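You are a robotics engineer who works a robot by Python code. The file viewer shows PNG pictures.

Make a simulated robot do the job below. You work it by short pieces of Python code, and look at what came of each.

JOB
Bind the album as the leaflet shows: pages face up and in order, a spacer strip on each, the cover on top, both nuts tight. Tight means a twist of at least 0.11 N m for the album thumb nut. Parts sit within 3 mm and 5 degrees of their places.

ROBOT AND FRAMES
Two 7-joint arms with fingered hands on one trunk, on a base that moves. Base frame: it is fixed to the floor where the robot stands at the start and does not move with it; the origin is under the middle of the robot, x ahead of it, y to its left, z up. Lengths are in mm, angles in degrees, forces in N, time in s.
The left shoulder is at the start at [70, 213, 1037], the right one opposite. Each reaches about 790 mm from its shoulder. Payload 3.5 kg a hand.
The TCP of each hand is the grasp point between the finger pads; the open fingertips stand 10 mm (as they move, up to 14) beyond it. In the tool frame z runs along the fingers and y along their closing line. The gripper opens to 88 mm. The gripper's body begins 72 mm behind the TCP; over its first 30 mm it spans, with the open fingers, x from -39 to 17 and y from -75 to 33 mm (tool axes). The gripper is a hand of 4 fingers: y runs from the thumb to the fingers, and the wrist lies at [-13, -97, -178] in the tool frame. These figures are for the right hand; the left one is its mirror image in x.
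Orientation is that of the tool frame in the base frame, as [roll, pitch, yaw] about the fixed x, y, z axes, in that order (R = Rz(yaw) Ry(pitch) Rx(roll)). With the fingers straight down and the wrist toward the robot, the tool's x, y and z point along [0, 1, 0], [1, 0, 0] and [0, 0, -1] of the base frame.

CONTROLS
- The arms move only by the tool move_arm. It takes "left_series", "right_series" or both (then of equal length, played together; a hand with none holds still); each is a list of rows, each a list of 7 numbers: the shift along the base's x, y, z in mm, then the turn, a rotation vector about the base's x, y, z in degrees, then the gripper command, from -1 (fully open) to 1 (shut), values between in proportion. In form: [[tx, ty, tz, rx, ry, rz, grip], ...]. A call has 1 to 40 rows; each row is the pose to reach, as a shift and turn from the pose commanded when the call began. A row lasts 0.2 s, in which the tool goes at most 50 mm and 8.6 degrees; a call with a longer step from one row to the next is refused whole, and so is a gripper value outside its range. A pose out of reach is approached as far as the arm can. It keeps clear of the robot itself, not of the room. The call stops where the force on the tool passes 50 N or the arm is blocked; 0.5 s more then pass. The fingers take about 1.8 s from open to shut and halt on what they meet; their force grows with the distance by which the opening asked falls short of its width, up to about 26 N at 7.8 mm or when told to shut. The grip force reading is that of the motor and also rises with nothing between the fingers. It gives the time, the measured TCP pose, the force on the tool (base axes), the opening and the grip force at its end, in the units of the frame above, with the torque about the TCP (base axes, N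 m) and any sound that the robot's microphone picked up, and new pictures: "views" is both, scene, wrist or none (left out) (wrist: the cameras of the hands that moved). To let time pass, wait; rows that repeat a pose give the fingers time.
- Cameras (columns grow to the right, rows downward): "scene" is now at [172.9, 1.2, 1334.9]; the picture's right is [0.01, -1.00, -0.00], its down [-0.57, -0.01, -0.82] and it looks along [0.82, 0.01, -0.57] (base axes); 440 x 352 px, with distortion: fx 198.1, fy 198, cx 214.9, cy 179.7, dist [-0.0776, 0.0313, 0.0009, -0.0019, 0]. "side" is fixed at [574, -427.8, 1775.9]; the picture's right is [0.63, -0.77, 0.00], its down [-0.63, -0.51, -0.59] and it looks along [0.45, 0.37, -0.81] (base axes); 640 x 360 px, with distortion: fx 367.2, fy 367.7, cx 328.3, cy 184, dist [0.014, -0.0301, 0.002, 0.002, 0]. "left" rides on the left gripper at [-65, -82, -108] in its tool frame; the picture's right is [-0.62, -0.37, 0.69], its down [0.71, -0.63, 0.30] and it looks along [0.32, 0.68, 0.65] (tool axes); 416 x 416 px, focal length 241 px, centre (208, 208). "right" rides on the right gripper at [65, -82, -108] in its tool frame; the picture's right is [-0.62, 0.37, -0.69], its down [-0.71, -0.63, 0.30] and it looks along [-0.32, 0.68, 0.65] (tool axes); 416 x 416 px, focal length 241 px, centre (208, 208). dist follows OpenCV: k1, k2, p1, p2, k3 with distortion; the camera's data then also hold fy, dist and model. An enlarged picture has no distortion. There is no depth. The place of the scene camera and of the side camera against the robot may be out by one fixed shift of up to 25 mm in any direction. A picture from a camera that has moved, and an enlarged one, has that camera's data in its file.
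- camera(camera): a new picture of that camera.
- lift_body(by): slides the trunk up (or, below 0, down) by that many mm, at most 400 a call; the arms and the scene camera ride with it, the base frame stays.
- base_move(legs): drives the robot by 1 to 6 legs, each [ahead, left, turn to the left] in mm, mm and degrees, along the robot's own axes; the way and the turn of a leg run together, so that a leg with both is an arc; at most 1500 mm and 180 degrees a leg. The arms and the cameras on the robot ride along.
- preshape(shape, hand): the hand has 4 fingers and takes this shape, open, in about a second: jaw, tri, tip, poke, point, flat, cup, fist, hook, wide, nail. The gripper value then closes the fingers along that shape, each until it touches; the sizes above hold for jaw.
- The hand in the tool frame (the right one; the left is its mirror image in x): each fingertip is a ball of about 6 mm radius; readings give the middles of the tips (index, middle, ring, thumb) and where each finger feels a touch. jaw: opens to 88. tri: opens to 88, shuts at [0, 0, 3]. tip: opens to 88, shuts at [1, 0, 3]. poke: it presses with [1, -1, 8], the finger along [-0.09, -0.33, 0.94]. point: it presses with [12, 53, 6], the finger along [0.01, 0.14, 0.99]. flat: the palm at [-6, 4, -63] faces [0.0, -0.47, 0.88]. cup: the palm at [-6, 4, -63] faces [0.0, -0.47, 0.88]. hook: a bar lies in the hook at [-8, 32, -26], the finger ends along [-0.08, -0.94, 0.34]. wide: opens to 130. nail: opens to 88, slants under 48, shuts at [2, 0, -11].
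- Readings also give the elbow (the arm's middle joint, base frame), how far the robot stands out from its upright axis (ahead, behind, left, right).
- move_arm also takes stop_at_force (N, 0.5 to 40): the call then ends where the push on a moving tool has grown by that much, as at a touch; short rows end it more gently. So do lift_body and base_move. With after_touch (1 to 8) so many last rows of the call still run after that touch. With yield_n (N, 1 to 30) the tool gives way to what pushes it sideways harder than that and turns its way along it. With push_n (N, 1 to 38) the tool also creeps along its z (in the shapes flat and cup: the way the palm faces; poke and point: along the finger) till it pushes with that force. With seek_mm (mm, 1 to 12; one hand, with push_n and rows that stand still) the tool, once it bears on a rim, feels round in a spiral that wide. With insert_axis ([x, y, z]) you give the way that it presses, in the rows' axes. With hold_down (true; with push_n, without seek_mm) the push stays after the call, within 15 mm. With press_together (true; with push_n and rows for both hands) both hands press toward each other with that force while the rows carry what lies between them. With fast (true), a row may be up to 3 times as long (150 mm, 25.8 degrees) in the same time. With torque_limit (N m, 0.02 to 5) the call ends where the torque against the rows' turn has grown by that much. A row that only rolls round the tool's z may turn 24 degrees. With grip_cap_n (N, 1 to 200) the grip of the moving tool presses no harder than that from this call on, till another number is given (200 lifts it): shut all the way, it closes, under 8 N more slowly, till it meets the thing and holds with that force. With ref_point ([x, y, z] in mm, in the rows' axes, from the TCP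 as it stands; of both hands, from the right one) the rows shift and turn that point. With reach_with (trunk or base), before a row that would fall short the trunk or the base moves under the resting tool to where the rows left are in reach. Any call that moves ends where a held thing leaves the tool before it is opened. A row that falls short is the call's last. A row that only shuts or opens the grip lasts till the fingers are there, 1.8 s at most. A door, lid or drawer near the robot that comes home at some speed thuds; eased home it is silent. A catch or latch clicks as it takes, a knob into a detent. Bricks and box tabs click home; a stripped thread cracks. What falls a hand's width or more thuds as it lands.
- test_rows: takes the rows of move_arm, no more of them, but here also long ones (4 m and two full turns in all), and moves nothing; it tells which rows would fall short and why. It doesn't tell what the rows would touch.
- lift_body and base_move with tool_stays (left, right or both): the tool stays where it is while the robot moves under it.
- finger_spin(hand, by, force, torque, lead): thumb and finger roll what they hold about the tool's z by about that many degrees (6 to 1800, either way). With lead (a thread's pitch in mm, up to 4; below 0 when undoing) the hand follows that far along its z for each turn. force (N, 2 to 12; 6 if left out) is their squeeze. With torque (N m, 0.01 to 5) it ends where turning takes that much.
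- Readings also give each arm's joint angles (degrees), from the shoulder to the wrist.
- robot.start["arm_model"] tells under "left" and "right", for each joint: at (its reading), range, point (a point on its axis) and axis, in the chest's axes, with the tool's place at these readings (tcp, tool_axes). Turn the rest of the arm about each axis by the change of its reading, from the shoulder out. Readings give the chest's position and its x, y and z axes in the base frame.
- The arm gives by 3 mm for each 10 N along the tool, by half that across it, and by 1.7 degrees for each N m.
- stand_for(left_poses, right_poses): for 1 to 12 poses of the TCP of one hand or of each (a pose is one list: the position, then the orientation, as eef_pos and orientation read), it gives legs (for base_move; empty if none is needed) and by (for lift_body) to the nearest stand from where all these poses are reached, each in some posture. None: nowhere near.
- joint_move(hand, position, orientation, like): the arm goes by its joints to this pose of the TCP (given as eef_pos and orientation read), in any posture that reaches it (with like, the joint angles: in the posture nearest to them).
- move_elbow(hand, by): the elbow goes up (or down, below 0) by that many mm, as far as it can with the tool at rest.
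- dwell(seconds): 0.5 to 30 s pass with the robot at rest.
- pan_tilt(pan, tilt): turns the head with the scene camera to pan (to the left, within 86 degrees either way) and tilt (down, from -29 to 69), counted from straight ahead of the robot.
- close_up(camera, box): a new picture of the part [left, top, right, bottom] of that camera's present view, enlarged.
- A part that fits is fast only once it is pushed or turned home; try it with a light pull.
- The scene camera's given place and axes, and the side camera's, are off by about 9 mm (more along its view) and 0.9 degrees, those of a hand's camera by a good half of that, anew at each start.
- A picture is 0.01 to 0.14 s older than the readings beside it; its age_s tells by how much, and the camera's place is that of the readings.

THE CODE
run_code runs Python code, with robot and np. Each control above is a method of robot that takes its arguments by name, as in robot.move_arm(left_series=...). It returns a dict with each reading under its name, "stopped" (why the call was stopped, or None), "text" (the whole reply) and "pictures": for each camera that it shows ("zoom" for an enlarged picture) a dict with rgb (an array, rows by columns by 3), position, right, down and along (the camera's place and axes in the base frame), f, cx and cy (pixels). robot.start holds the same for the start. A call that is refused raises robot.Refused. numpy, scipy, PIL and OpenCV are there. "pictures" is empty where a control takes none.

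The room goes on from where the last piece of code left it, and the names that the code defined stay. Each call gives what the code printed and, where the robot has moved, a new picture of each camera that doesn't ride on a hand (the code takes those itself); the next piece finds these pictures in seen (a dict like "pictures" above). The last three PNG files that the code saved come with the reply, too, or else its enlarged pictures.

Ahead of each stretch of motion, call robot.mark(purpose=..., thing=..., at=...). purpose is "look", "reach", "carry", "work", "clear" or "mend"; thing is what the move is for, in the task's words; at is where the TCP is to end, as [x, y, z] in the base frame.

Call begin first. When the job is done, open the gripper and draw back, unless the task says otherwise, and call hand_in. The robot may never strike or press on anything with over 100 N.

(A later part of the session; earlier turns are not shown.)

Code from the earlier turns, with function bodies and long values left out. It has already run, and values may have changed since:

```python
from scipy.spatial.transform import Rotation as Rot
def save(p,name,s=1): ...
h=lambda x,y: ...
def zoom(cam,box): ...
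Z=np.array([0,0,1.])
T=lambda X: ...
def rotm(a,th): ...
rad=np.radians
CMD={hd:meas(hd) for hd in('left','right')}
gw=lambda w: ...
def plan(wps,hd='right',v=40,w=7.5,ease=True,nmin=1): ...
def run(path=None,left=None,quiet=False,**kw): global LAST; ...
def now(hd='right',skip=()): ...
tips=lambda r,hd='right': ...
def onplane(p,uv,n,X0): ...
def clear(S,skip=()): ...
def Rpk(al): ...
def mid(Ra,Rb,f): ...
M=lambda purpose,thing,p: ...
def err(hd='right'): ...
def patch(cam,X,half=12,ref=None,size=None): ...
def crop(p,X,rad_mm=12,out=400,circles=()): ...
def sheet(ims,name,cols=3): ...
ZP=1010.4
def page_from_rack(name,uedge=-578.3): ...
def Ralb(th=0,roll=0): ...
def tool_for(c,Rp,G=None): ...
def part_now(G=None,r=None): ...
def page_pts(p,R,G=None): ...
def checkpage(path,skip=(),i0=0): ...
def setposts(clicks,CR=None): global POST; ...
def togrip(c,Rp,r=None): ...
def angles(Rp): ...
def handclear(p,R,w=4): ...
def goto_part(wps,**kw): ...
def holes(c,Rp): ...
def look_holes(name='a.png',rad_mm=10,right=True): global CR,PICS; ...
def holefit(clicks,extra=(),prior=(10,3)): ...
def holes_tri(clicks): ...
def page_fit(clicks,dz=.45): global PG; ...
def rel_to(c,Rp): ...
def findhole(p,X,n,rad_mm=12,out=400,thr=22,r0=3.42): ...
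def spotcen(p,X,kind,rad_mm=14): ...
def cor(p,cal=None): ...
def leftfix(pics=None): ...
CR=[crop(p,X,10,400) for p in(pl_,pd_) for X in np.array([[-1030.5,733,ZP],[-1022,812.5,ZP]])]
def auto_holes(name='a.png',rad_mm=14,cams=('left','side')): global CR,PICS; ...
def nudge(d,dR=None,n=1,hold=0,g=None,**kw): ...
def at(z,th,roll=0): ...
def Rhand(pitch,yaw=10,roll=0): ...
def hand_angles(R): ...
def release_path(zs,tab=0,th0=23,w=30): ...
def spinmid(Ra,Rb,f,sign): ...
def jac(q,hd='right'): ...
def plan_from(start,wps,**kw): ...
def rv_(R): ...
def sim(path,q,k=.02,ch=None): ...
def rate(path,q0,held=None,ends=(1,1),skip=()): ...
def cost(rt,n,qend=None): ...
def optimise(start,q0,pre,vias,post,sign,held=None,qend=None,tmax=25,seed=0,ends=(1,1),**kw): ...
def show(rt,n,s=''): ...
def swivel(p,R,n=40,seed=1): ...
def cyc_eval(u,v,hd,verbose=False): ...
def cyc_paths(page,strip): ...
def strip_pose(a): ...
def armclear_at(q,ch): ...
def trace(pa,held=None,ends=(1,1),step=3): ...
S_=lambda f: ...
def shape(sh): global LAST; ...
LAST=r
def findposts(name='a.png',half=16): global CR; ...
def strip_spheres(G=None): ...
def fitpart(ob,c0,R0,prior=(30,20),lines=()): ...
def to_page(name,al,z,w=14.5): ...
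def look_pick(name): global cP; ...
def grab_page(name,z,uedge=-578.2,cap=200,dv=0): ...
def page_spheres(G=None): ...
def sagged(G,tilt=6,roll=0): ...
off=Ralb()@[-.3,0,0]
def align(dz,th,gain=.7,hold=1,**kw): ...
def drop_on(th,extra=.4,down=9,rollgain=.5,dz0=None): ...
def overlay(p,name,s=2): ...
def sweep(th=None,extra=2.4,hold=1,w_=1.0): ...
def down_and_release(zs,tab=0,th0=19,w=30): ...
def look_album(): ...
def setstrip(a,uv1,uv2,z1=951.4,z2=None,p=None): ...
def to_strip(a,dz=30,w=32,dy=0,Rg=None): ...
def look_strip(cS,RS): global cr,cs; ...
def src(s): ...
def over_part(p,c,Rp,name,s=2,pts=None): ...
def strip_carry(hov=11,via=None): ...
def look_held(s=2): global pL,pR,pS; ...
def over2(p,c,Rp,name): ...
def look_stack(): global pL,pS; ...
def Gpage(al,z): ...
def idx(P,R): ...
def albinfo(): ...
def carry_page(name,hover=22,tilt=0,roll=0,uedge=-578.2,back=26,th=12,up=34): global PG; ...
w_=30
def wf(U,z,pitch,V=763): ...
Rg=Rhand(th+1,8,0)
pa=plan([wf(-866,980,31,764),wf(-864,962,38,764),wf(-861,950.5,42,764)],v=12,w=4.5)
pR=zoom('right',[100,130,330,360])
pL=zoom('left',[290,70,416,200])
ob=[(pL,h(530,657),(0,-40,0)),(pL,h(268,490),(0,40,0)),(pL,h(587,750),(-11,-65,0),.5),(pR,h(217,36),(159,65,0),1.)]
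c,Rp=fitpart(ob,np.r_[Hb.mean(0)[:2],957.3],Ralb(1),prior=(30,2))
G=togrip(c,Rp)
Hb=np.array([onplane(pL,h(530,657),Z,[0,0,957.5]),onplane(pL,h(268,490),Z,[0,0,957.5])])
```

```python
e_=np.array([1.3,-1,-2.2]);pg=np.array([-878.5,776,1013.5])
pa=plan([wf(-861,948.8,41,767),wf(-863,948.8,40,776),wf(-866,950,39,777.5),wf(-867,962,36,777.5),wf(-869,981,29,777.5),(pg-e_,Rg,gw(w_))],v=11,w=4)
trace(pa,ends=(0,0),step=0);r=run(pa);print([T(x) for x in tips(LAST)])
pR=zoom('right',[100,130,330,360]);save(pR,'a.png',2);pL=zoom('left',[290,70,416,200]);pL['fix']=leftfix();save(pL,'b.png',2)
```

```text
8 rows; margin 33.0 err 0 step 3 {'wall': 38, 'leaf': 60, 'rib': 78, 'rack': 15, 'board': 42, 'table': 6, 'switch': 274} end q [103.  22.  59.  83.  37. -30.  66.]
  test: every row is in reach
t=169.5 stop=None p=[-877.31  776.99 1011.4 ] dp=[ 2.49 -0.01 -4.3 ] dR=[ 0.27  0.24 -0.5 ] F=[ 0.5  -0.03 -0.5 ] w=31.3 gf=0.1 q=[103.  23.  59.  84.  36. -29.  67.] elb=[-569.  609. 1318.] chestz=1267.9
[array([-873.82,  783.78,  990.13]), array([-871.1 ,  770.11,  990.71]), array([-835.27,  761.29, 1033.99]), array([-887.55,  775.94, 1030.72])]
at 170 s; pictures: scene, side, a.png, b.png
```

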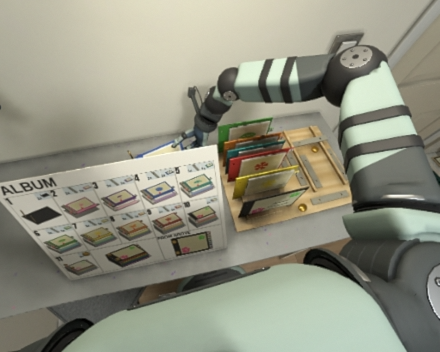

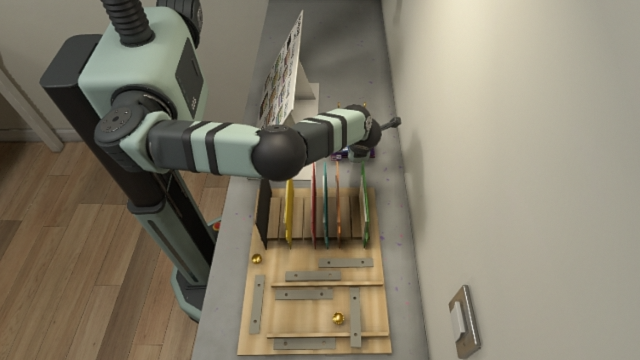

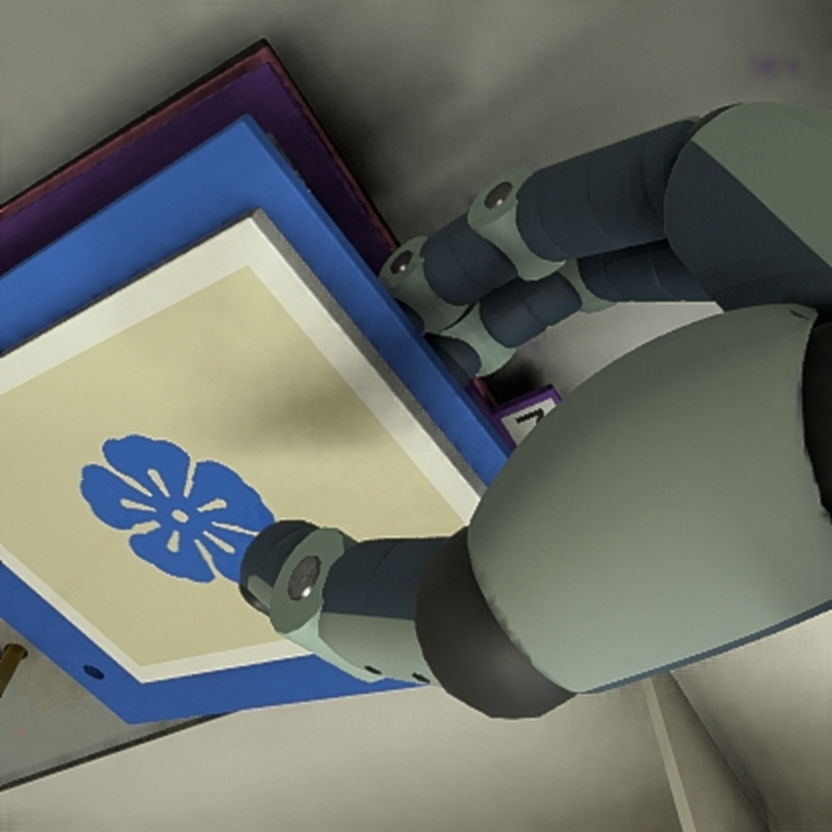

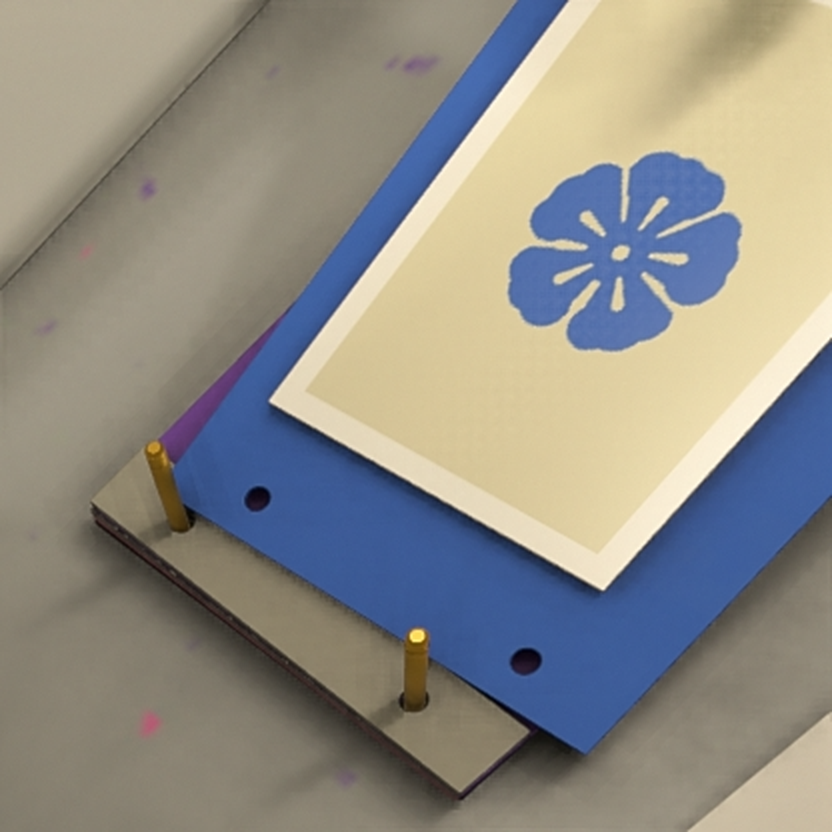

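```python
ob=[(pL,h(526,661),(0,-40,0)),(pL,h(257,498),(0,40,0)),(pL,h(585,755),(-11,-65,0),.5),(pR,h(246,119),(159,65,0),1.),(pR,h(94,673),(0,-40,0),1.5),(pR,h(130,723),(-11,-65,0),1.5)]
c,Rp=fitpart(ob,np.r_[Hb.mean(0)[:2],960],Ralb(14));print(c,angles(Rp),holes(c,Rp));G=togrip(c,Rp);print('tcp in page',-G[1].T@G[0])
for X in [T(x) for x in tips(LAST)]: print(Rp.T@(X-c))
```

```text
fit res [0.1 0.1 0.1 0.6 0.4 0.3] []
[-1016.32   755.52   963.32] roll 1.4 tilt 13.5 yaw 3.9 [[-1013.73   715.61   962.39]
 [-1018.92   795.42   964.24]]
tcp in page [147.39  13.51  13.81]
[146.22  19.56  -7.93]
[148.2    5.76  -7.48]
[192.56  -4.37  26.66]
[141.9   13.57  35.01]
at 170 s; pictures: none, as the robot has not moved
```

```python
r=run([CMD['right']+(1.0,)],grip_cap_n=20);print(r['right_fingertips'])
pR=zoom('right',[100,130,330,360]);save(pR,'a.png',2);pL=zoom('left',[290,70,416,200]);pL['fix']=leftfix();save(pL,'b.png',2)
```

```text
t=171.2 stop=None p=[-877.23  776.93 1011.2 ] dp=[ 2.57 -0.07 -4.5 ] dR=[ 0.17  0.22 -0.4 ] F=[ 1.03 -0.48 -0.2 ] w=2.9 gf=20.1 q=[103.  23.  59.  84.  37. -29.  67.] elb=[-572.  609. 1318.] chestz=1267.9
   left_mean force [-0.03, -0.01, -0.08]
   right_mean force [-0.16, -0.05, -0.26]
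   right_touch [[7.9, 1.5, 3.5], [-7.5, 2.0, 3.5], None, [-0.1, -6.4, 2.6]]
[[8.7, 5.3, 3.6], [-7.3, 5.2, 2.8], [-20.9, -4.8, -46.7], [-0.8, -9.8, 2.1]]
at 171 s; pictures: scene, side, a.png, b.png
```

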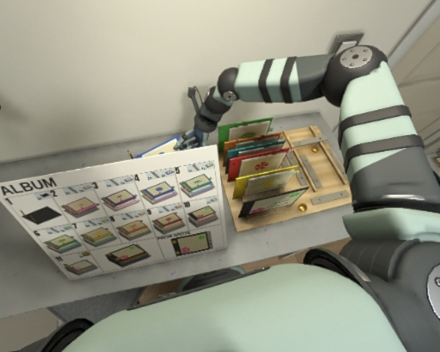

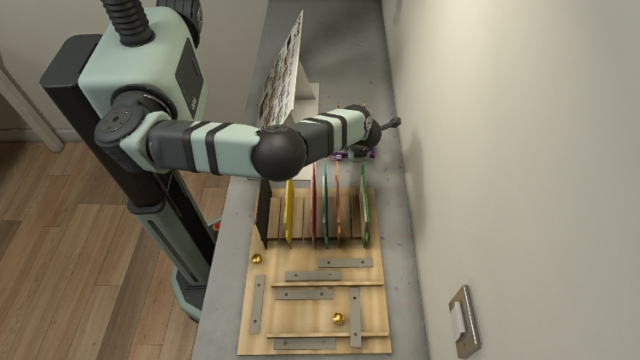

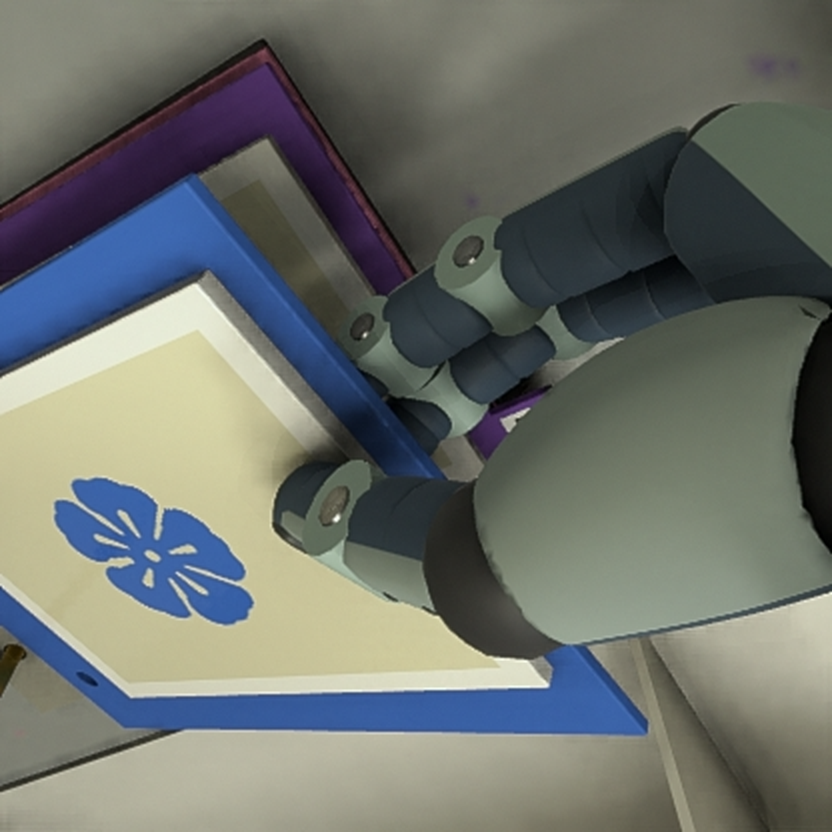

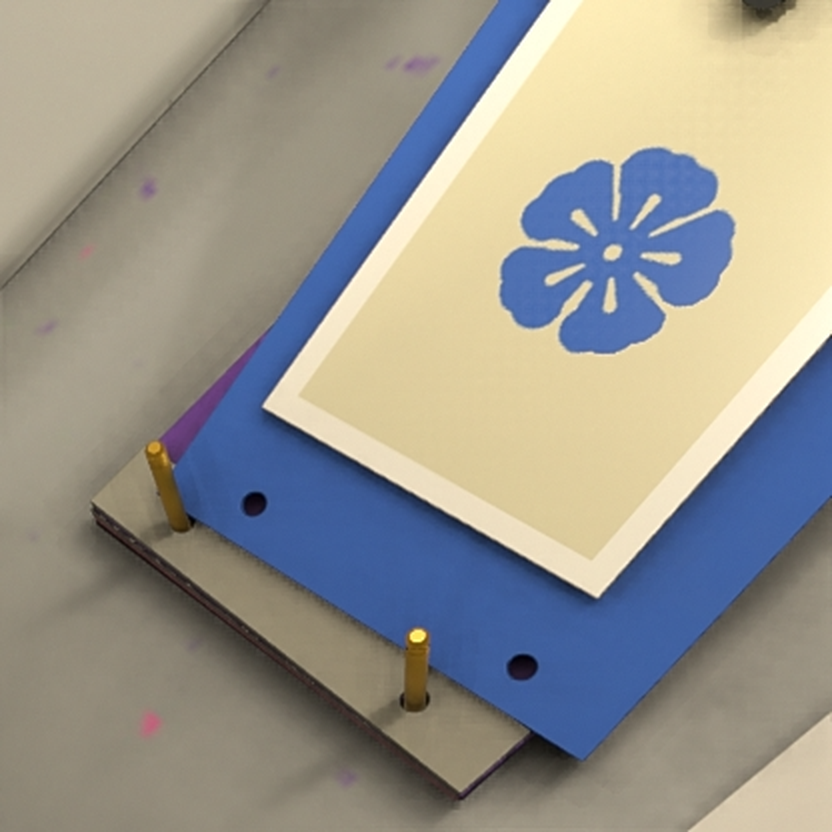

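```python
ob=[(pL,h(522,667),(0,-40,0)),(pL,h(254,503),(0,40,0)),(pL,h(582,761),(-11,-65,0),.5),(pR,h(191,174),(159,65,0),1.),(pR,h(88,679),(0,-40,0),1.5),(pR,h(646,722),(159,-65,0),1.)]
c,Rp=fitpart(ob,c,Ralb(20));print(c,angles(Rp));PG=togrip(c,Rp);print('tcp in page',-PG[1].T@PG[0])
POST=np.array([onplane(pL,h(417,636),Z,[0,0,ZP]),onplane(pL,h(154,447),Z,[0,0,ZP])]);pc=POST.mean(0);albinfo()
findposts(half=10)
e=Rot.from_matrix(Ralb().T@Rp).as_euler('xyz',degrees=True)
ws=[rel_to(c+[3,0,12],Rp),rel_to(np.r_[pc[0]+21,c[1]+8,1005],mid(Rp,Ralb(15),.7)),rel_to(pc+[17,-2,22],Ralb(13)),rel_to(pc+[6,0,24],Ralb(12.5)),rel_to(pc+[0,0,17],Ralb(12))]
pa=plan(ws,v=16,w=4);trace(pa,page_spheres(),ends=(0,0),step=0)
```

```text
fit res [0.1 0.1 0.  0.4 0.4 0.8] []
[-1018.16   755.12   963.89] roll 0.6 tilt 18.7 yaw 3.8
tcp in page [149.62  13.6   -0.94]
yaw -0.2 shift [-44.35  -5.48] 44.7 [[-1034.63   729.48  1010.4 ]
 [-1034.32   809.83  1010.4 ]]
 7 rows; margin 45.0 err 0 step 2 {'wall': 35, 'leaf': 101, 'rib': 34, 'rack': 20, 'board': 64, 'table': 29, 'switch': 267} end q [104.  26.  63.  86.  35. -31.  71.]
  test: every row is in reach
at 171 s; pictures: scene, side, a.png
```

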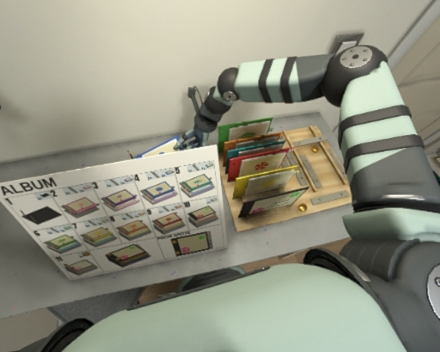

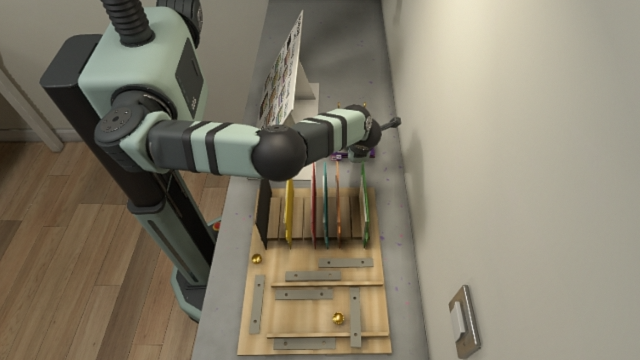

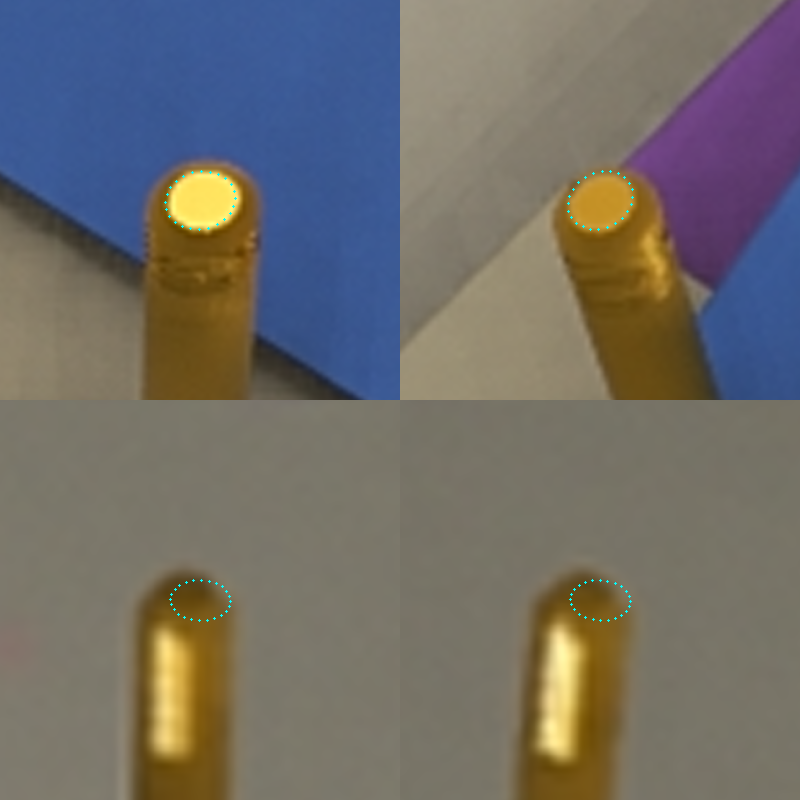

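```python
ws=[rel_to(c+[3,0,12],Rp),rel_to(np.r_[pc[0]+22,c[1]+8,1010],mid(Rp,Ralb(13),.7)),rel_to(pc+[19,-2,29],Ralb(10.5)),rel_to(pc+[7,0,31],Ralb(10)),rel_to(pc+[0,0,25],Ralb(9.5))]
pa=plan(ws,v=18,w=4);M('carry','blue page 6',ws[-1][0]-[0,0,50]);r=run(pa);now()
cl=auto_holes(rad_mm=20);c,Rp=page_fit(cl)
```

```text
t=172.9 stop=None p=[-887.55  781.46 1061.9 ] dp=[ 1.71 -1.3  -1.77] dR=[-0.2   0.53 -0.51] F=[-0.08  0.06 -1.5 ] w=0.4 gf=19.6 q=[103.  29.  64.  88.  33. -30.  71.] elb=[-545.  602. 1316.] chestz=1268.2
   right_touch [[6.3, 1.3, 3.8], [-9.8, 0.7, 1.6], None, [-0.9, -6.2, 2.0]]
  clear hand {'wall': 38, 'leaf': 128, 'rib': 109, 'rack': 36, 'board': 94, 'table': 94, 'switch': 330} arm {'wall': 90, 'leaf': 112, 'rib': 136, 'rack': 78, 'board': 191, 'table': 216, 'switch': 262}
 scores [1.9, 16.9, 8.0, 8.1]
 d=66.0 roll 13.9 tilt 12.2 yaw -23.3 holes-posts [[-21.0, 5.9, -5.9], [1.3, -14.3, 9.6]] moved in grip [ -8.8  -3.  -26.8] tcp in page [144.7  79.8   0.5]
at 173 s; pictures: scene, side, a.png
```

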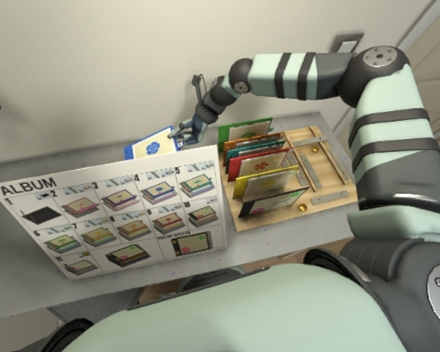

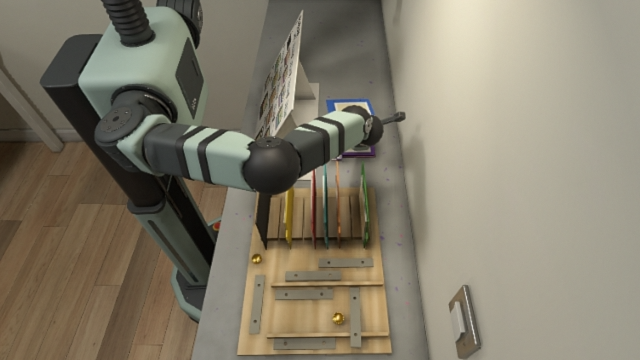

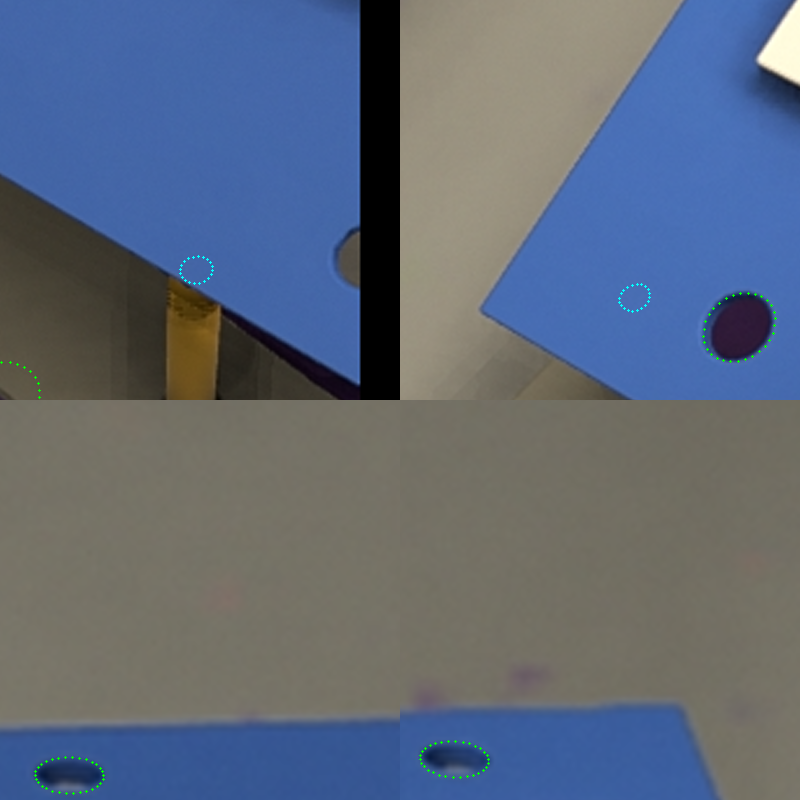

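```python
PG=togrip(pc+[5,-14,9],rotm(Z,rad(5.5))@Ralb(15));cl=auto_holes(rad_mm=14);c,Rp=page_fit(cl)
pL=zoom('left',[290,70,416,200]);save(pL,'b.png',2);save(zoom('right',[100,130,330,360]),'c.png',2);print(LAST['right_fingertips'])
```

```text
scores [12.1, 16.4, 5.8, 6.0]
 d=80.0 roll -2.7 tilt 15.5 yaw 5.5 holes-posts [[8.0, -13.6, 13.5], [1.3, -14.3, 9.9]] moved in grip [-0.3  0.   2.7] tcp in page [149.4  12.5   0.5]
[[5.6, 3.7, 4.2], [-11.3, 4.0, 2.2], [-20.9, -4.0, -55.0], [-0.6, -10.2, 1.9]]
at 173 s; pictures: a.png, b.png, c.png
```

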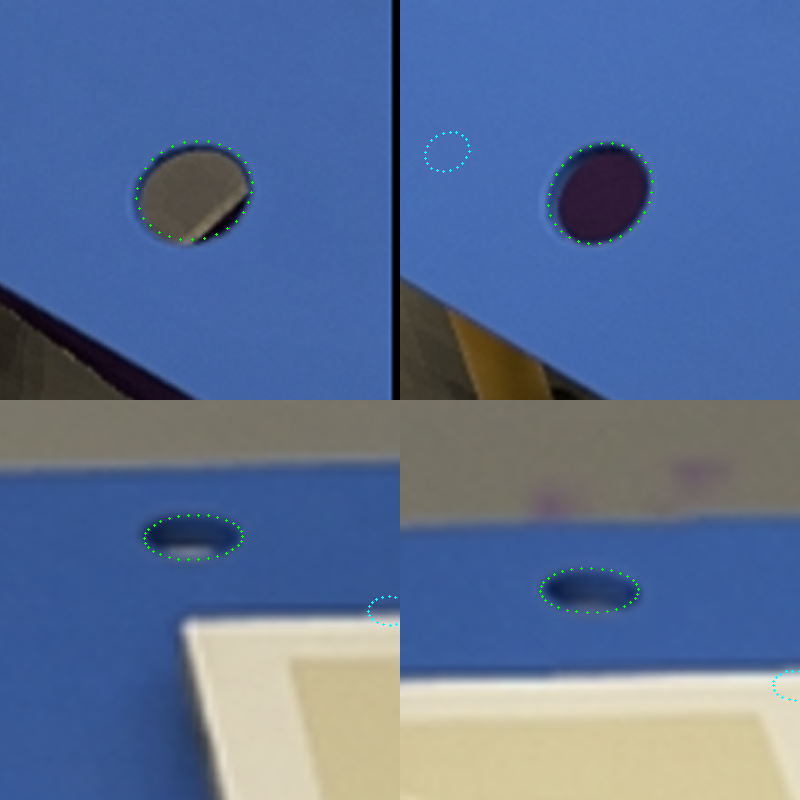

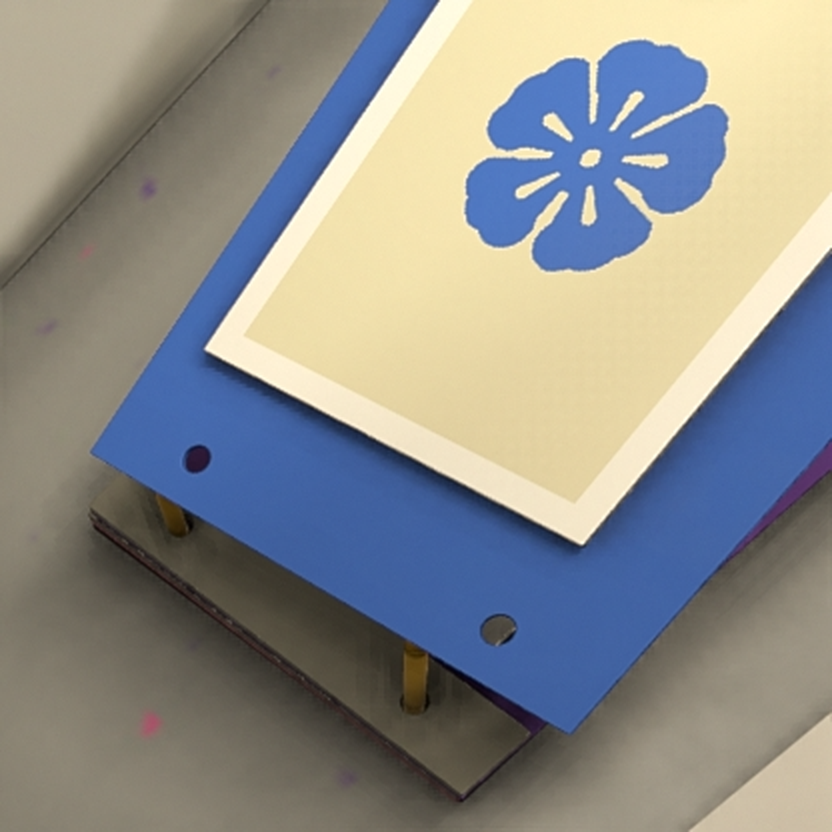

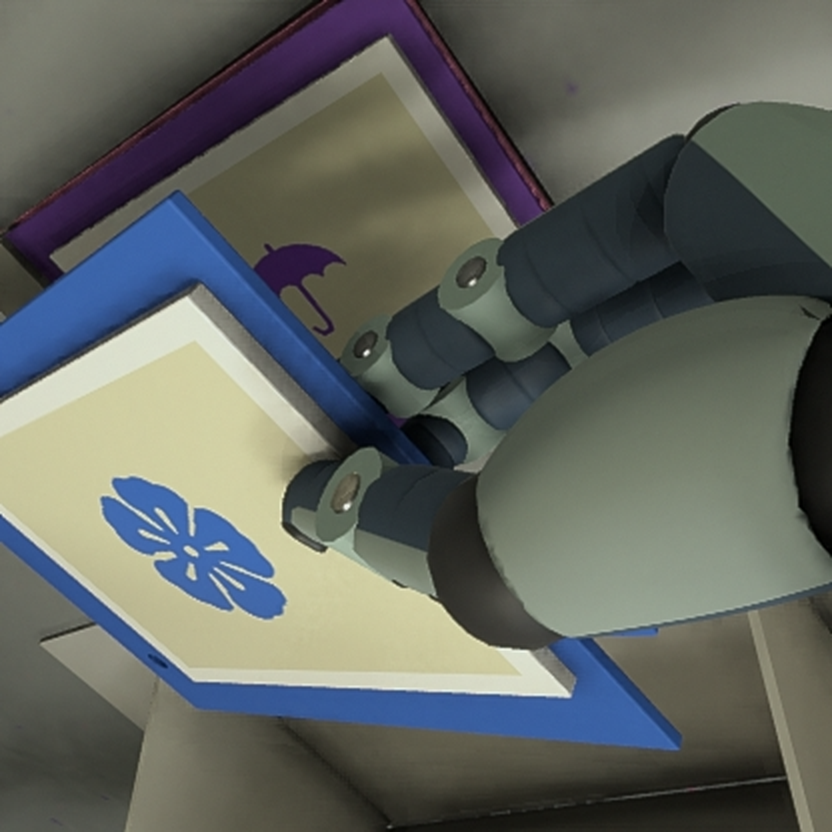

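```python
def postfeet(zs,half=10):
    global CRp
    p=patch('left',np.r_[pc[:2],zs+15]);p['fix']=leftfix()
    CRp=[crop(p,np.r_[X[:2],zs+5],half,400,[(np.r_[X[:2],z],Z,2.5,(0,255,255)) for z in(zs,zs+20)]) for X in POST];sheet([c_[0] for c_ in CRp],'a.png',2)
postfeet(954.3)
```

```text
at 173 s; pictures: a.png
```

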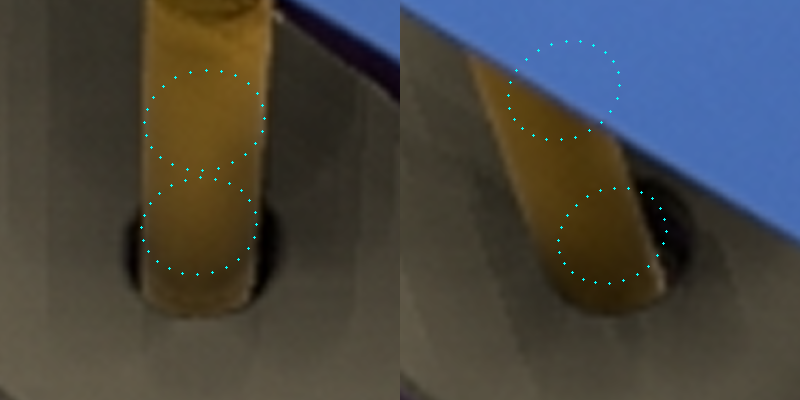

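```python
POST[1]+=[-1.1,0,0];pc=POST.mean(0)
w=rel_to(pc+off+[0,0,9],Ralb(12.5,-.5));pa=plan([w],v=6,w=2.5,ease=False);trace(pa,ends=(0,0),step=0);r=run(pa+[pa[-1]])
cl=auto_holes(rad_mm=14);c,Rp=page_fit(cl)
```

```text
3 rows; margin 52.0 err 0 step 2 {'wall': 38, 'leaf': 108, 'rib': 107, 'rack': 24, 'board': 88, 'table': 84, 'switch': 258} end q [100.  31.  65.  90.  29. -24.  73.]
  test: every row is in reach
t=173.9 stop=None p=[-889.02  782.96 1052.  ] dp=[ 2.33 -2.01 -1.88] dR=[-0.17  0.31 -0.25] F=[-1.2   0.75 -0.3 ] w=0.5 gf=20.1 q=[100.  32.  66.  91.  29. -23.  73.] elb=[-530.  598. 1302.] chestz=1268.2
   right_touch [[5.4, -0.1, 3.8], [-9.3, 0.7, 2.2], None, [-1.8, -5.9, 2.2]]
 scores [17.1, 9.2, 4.6, 5.2]
 d=80.2 roll 6.8 tilt 12.0 yaw -1.7 holes-posts [[0.4, 3.3, 4.0], [0.9, 2.6, 13.3]] moved in grip [0.1 4.2 0.4] tcp in page [148.8  13.5   0.5]
at 174 s; pictures: scene, side, a.png
```

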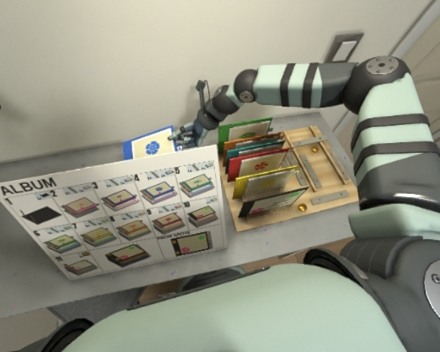

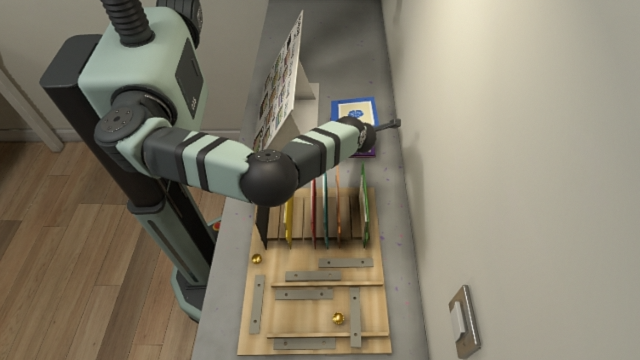

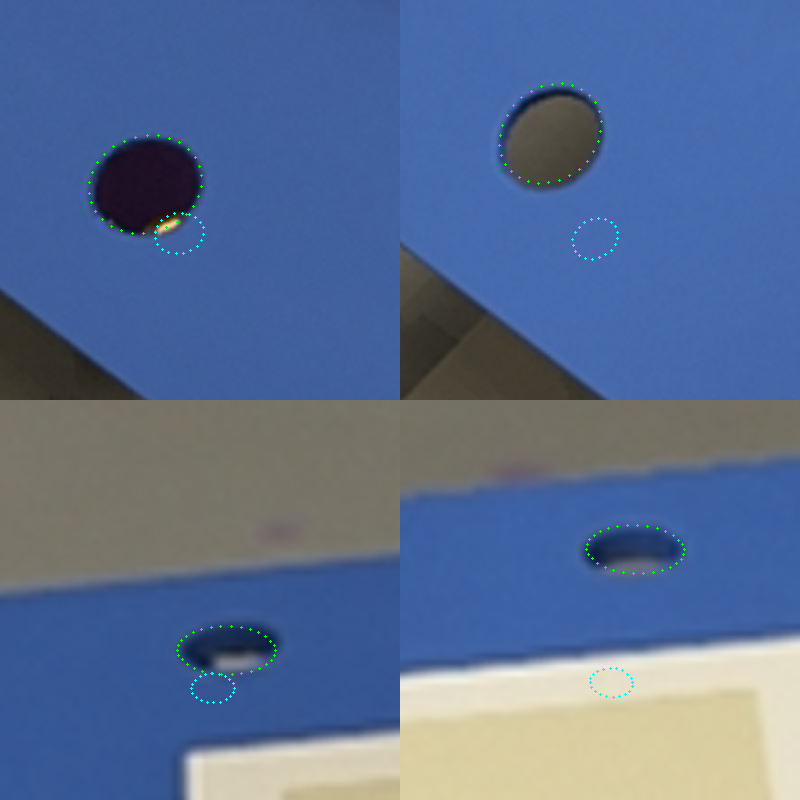

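```python
r=drop_on(11.5,extra=.2,down=11,rollgain=.5,dz0=6.5)
cl=auto_holes(rad_mm=14)
```

```text
shift [-0.89  1.57 -4.18] turn [-3.34  0.51  1.23]
t=175.2 stop=None p=[-890.57  785.32 1035.8 ] dp=[ 1.68 -1.23 -2.9 ] dR=[-0.24  0.38 -0.4 ] F=[-0.35 -0.1   0.7 ] w=0.4 gf=19.9 q=[ 98.  30.  65.  87.  28. -28.  72.] elb=[-539.  600. 1291.] chestz=1268.2
   right_touch [[7.1, -0.1, 3.0], [-9.9, 1.4, 2.3], None, [-2.4, -6.6, 3.0]]
 scores [14.4, 10.8, 4.3, 4.6]
at 175 s; pictures: scene, side, a.png
```

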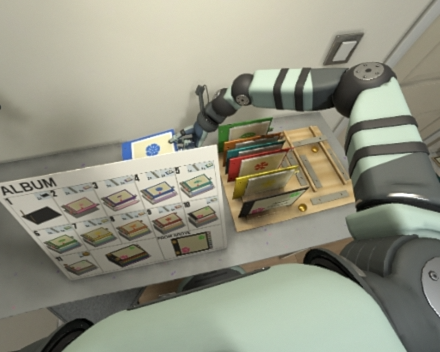

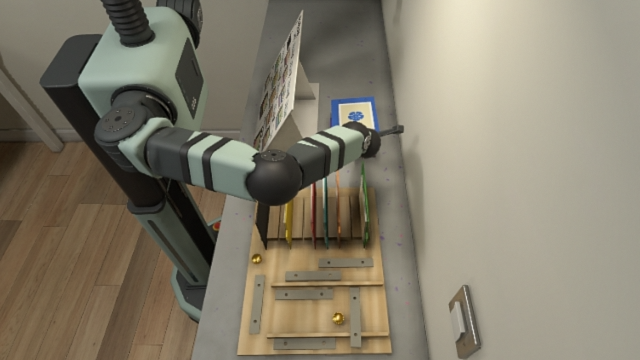

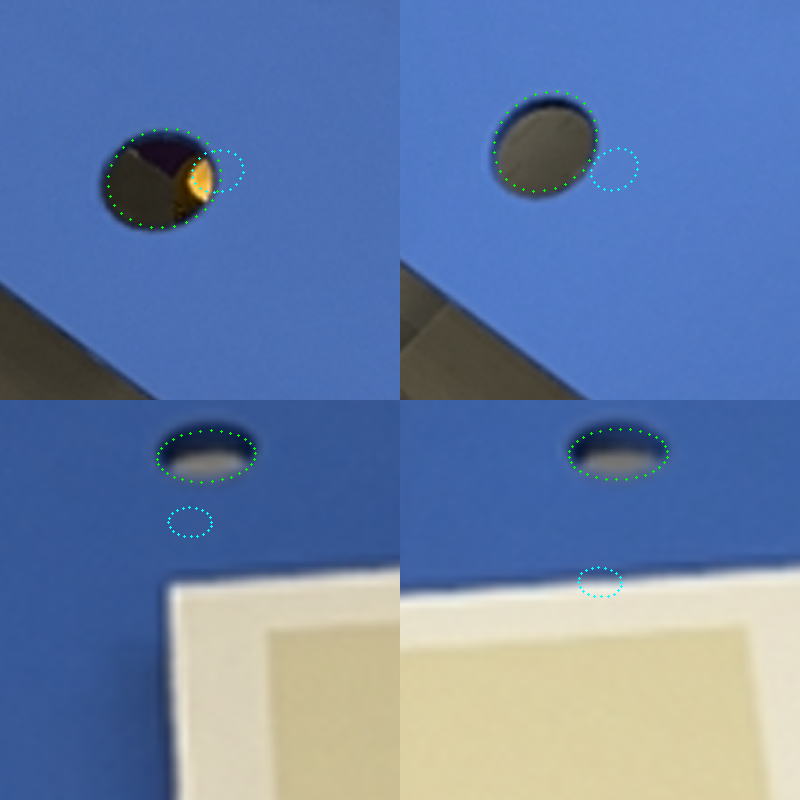

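```python
c,Rp=page_fit([(157,180),(143,146),(207,52),(218,51)])
print(LAST['right_fingertips'])
```

```text
d=80.3 roll 4.1 tilt 7.0 yaw -0.5 holes-posts [[-3.4, 1.8, 2.9], [-3.4, 1.6, 8.6]] moved in grip [-2.4  1.1 11.1] tcp in page [149.1  13.9   0.5]
[[7.7, 2.9, 3.1], [-9.8, 5.1, 3.4], [-20.9, -4.0, -55.0], [-2.3, -10.1, 2.5]]
at 175 s; pictures: none, as the robot has not moved
```

```python
w=rel_to(pc+[-.4,-.3,4.5],Ralb(7.5,1));print(w[0]-CMD['right'][0],np.degrees(rv_(w[1]@CMD['right'][1].T)))
pa=plan([w],v=1.5,w=1.2,ease=False);r=run(pa+[pa[-1]]);now()
cl=auto_holes(rad_mm=14)
```

```text
[ 2.75 -0.66 -0.71] [-3.05 -0.52  0.1 ]
t=176.1 stop=None p=[-888.32  784.73 1033.5 ] dp=[ 1.17 -1.17 -4.5 ] dR=[-0.18  0.26 -0.39] F=[ 1.24 -0.39  0.1 ] w=0.7 gf=20.0 q=[ 98.  29.  65.  85.  30. -31.  73.] elb=[-541.  600. 1293.] chestz=1268.2
   right_touch [[6.2, -0.2, 2.8], [-10.2, 2.0, 2.2], None, [-1.9, -5.2, 1.9]]
  clear hand {'wall': 31, 'leaf': 140, 'rib': 100, 'rack': 7, 'board': 73, 'table': 66, 'switch': 323} arm {'wall': 85, 'leaf': 115, 'rib': 129, 'rack': 44, 'board': 157, 'table': 182, 'switch': 255}
 scores [17.8, 14.5, 6.4, 6.6]
at 176 s; pictures: scene, side, a.png
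```

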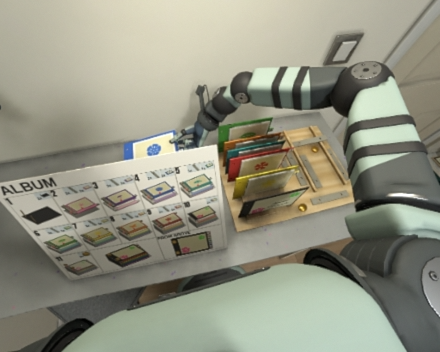

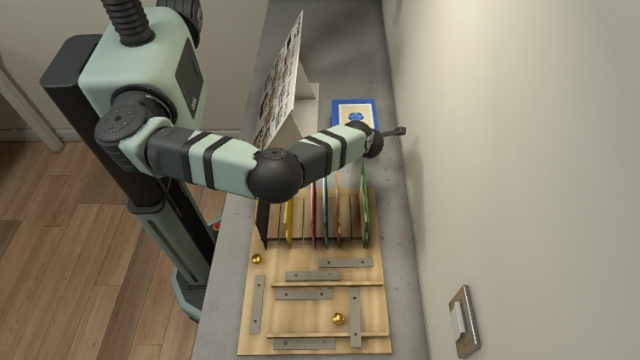

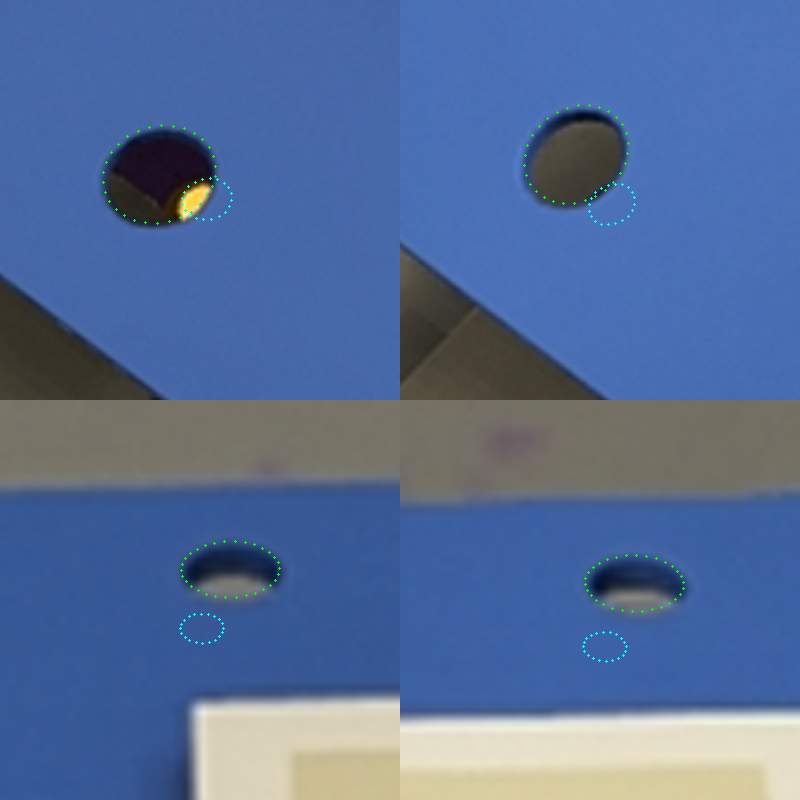

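```python
POST[0]=onplane(*CR[0][1](198,200),Z,[0,0,ZP]);pc=POST.mean(0);print(POST)
c,Rp=page_fit([(160,177),(176,157),(231,169),(236,183)])
r=sweep(extra=1.0,w_=.6);cl=auto_holes(rad_mm=14)
```

```text
[[-1035.01   729.83  1010.4 ]
 [-1035.42   809.83  1010.4 ]]
 d=80.1 roll 1.2 tilt 6.9 yaw -0.9 holes-posts [[-1.0, 2.2, 3.7], [-0.0, 2.3, 5.3]] moved in grip [0.1 2.7 1.9] tcp in page [148.5  14.1   0.5]
 shift [ 0.04 -0.    0.  ] turn [0.   0.   1.86]
t=177.2 stop=None p=[-888.84  785.04 1034.3 ] dp=[ 0.61 -0.85 -3.7 ] dR=[-0.29  0.25 -0.74] F=[-0.73 -0.56 -0.3 ] w=0.7 gf=20.2 q=[ 98.  28.  64.  83.  30. -33.  72.] elb=[-546.  604. 1294.] chestz=1268.2
   right_touch [[6.1, 0.2, 3.8], [-9.6, 2.6, 3.4], None, [-2.1, -5.9, 1.8]]
 scores [12.0, 19.7, 2.5, 8.7]
at 177 s; pictures: scene, side, a.png
```

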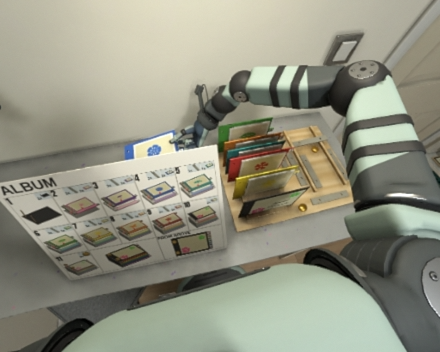

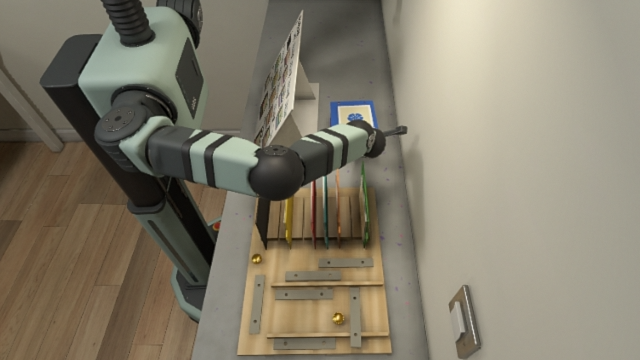

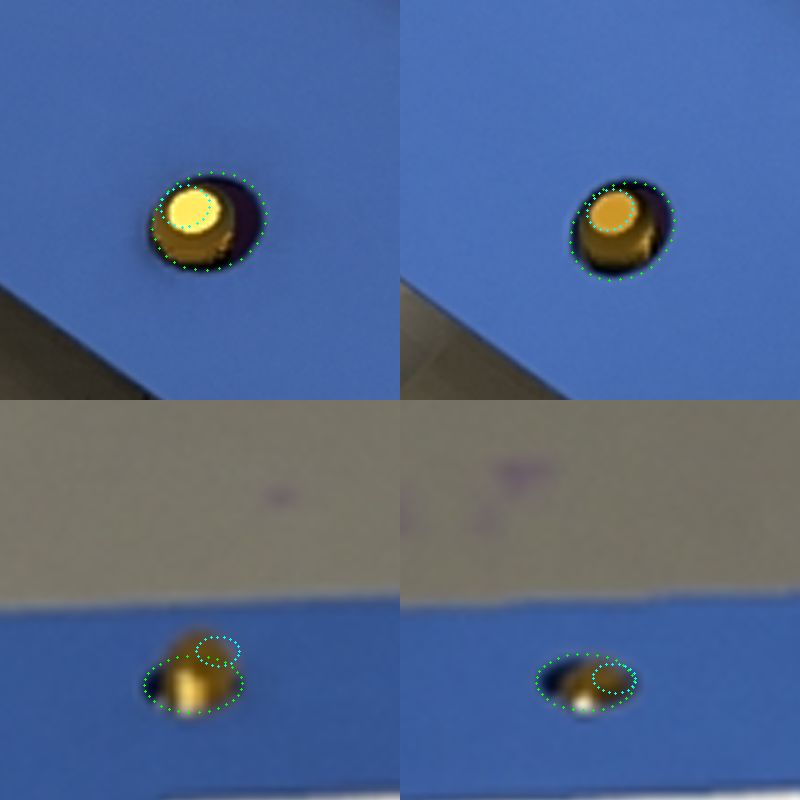

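```python
c,Rp=page_fit([(209,221),(223,230),(194,284),(186,283)])
POST=np.array([onplane(*CR[0][1](193,210),Z,[0,0,ZP]),onplane(*CR[1][1](212,213),Z,[0,0,ZP])]);pc=POST.mean(0);print(POST)
pa=plan([at(ZP-24,14.5)],v=7,w=2.5,ease=False);print([round(handclear(p+err(),R)['rack']) for p,R,g in pa]);r=run(pa);look_stack()
```

```text
d=80.0 roll 1.2 tilt 9.7 yaw 0.6 holes-posts [[0.8, -1.4, -2.8], [-0.3, -1.4, -1.1]] moved in grip [ 0.9 -0.  -7.3] tcp in page [148.7  14.4   0.5]
[[-1034.91   729.23  1010.4 ]
 [-1035.52   809.53  1010.4 ]]
[10, 13]
t=178.1 stop=None p=[-891.14  784.49 1025.  ] dp=[ 1.29 -1.23 -2.8 ] dR=[-0.25  0.43 -0.66] F=[-0.43  0.11 -0.2 ] w=0.7 gf=20.3 q=[ 99.  25.  63.  82.  33. -33.  74.] elb=[-559.  608. 1299.] chestz=1268.2
   right_touch [[5.9, 0.1, 3.7], [-10.2, 2.4, 4.2], None, [-1.1, -6.1, 2.1]]
at 178 s; pictures: scene, side, a.png, b.png
```

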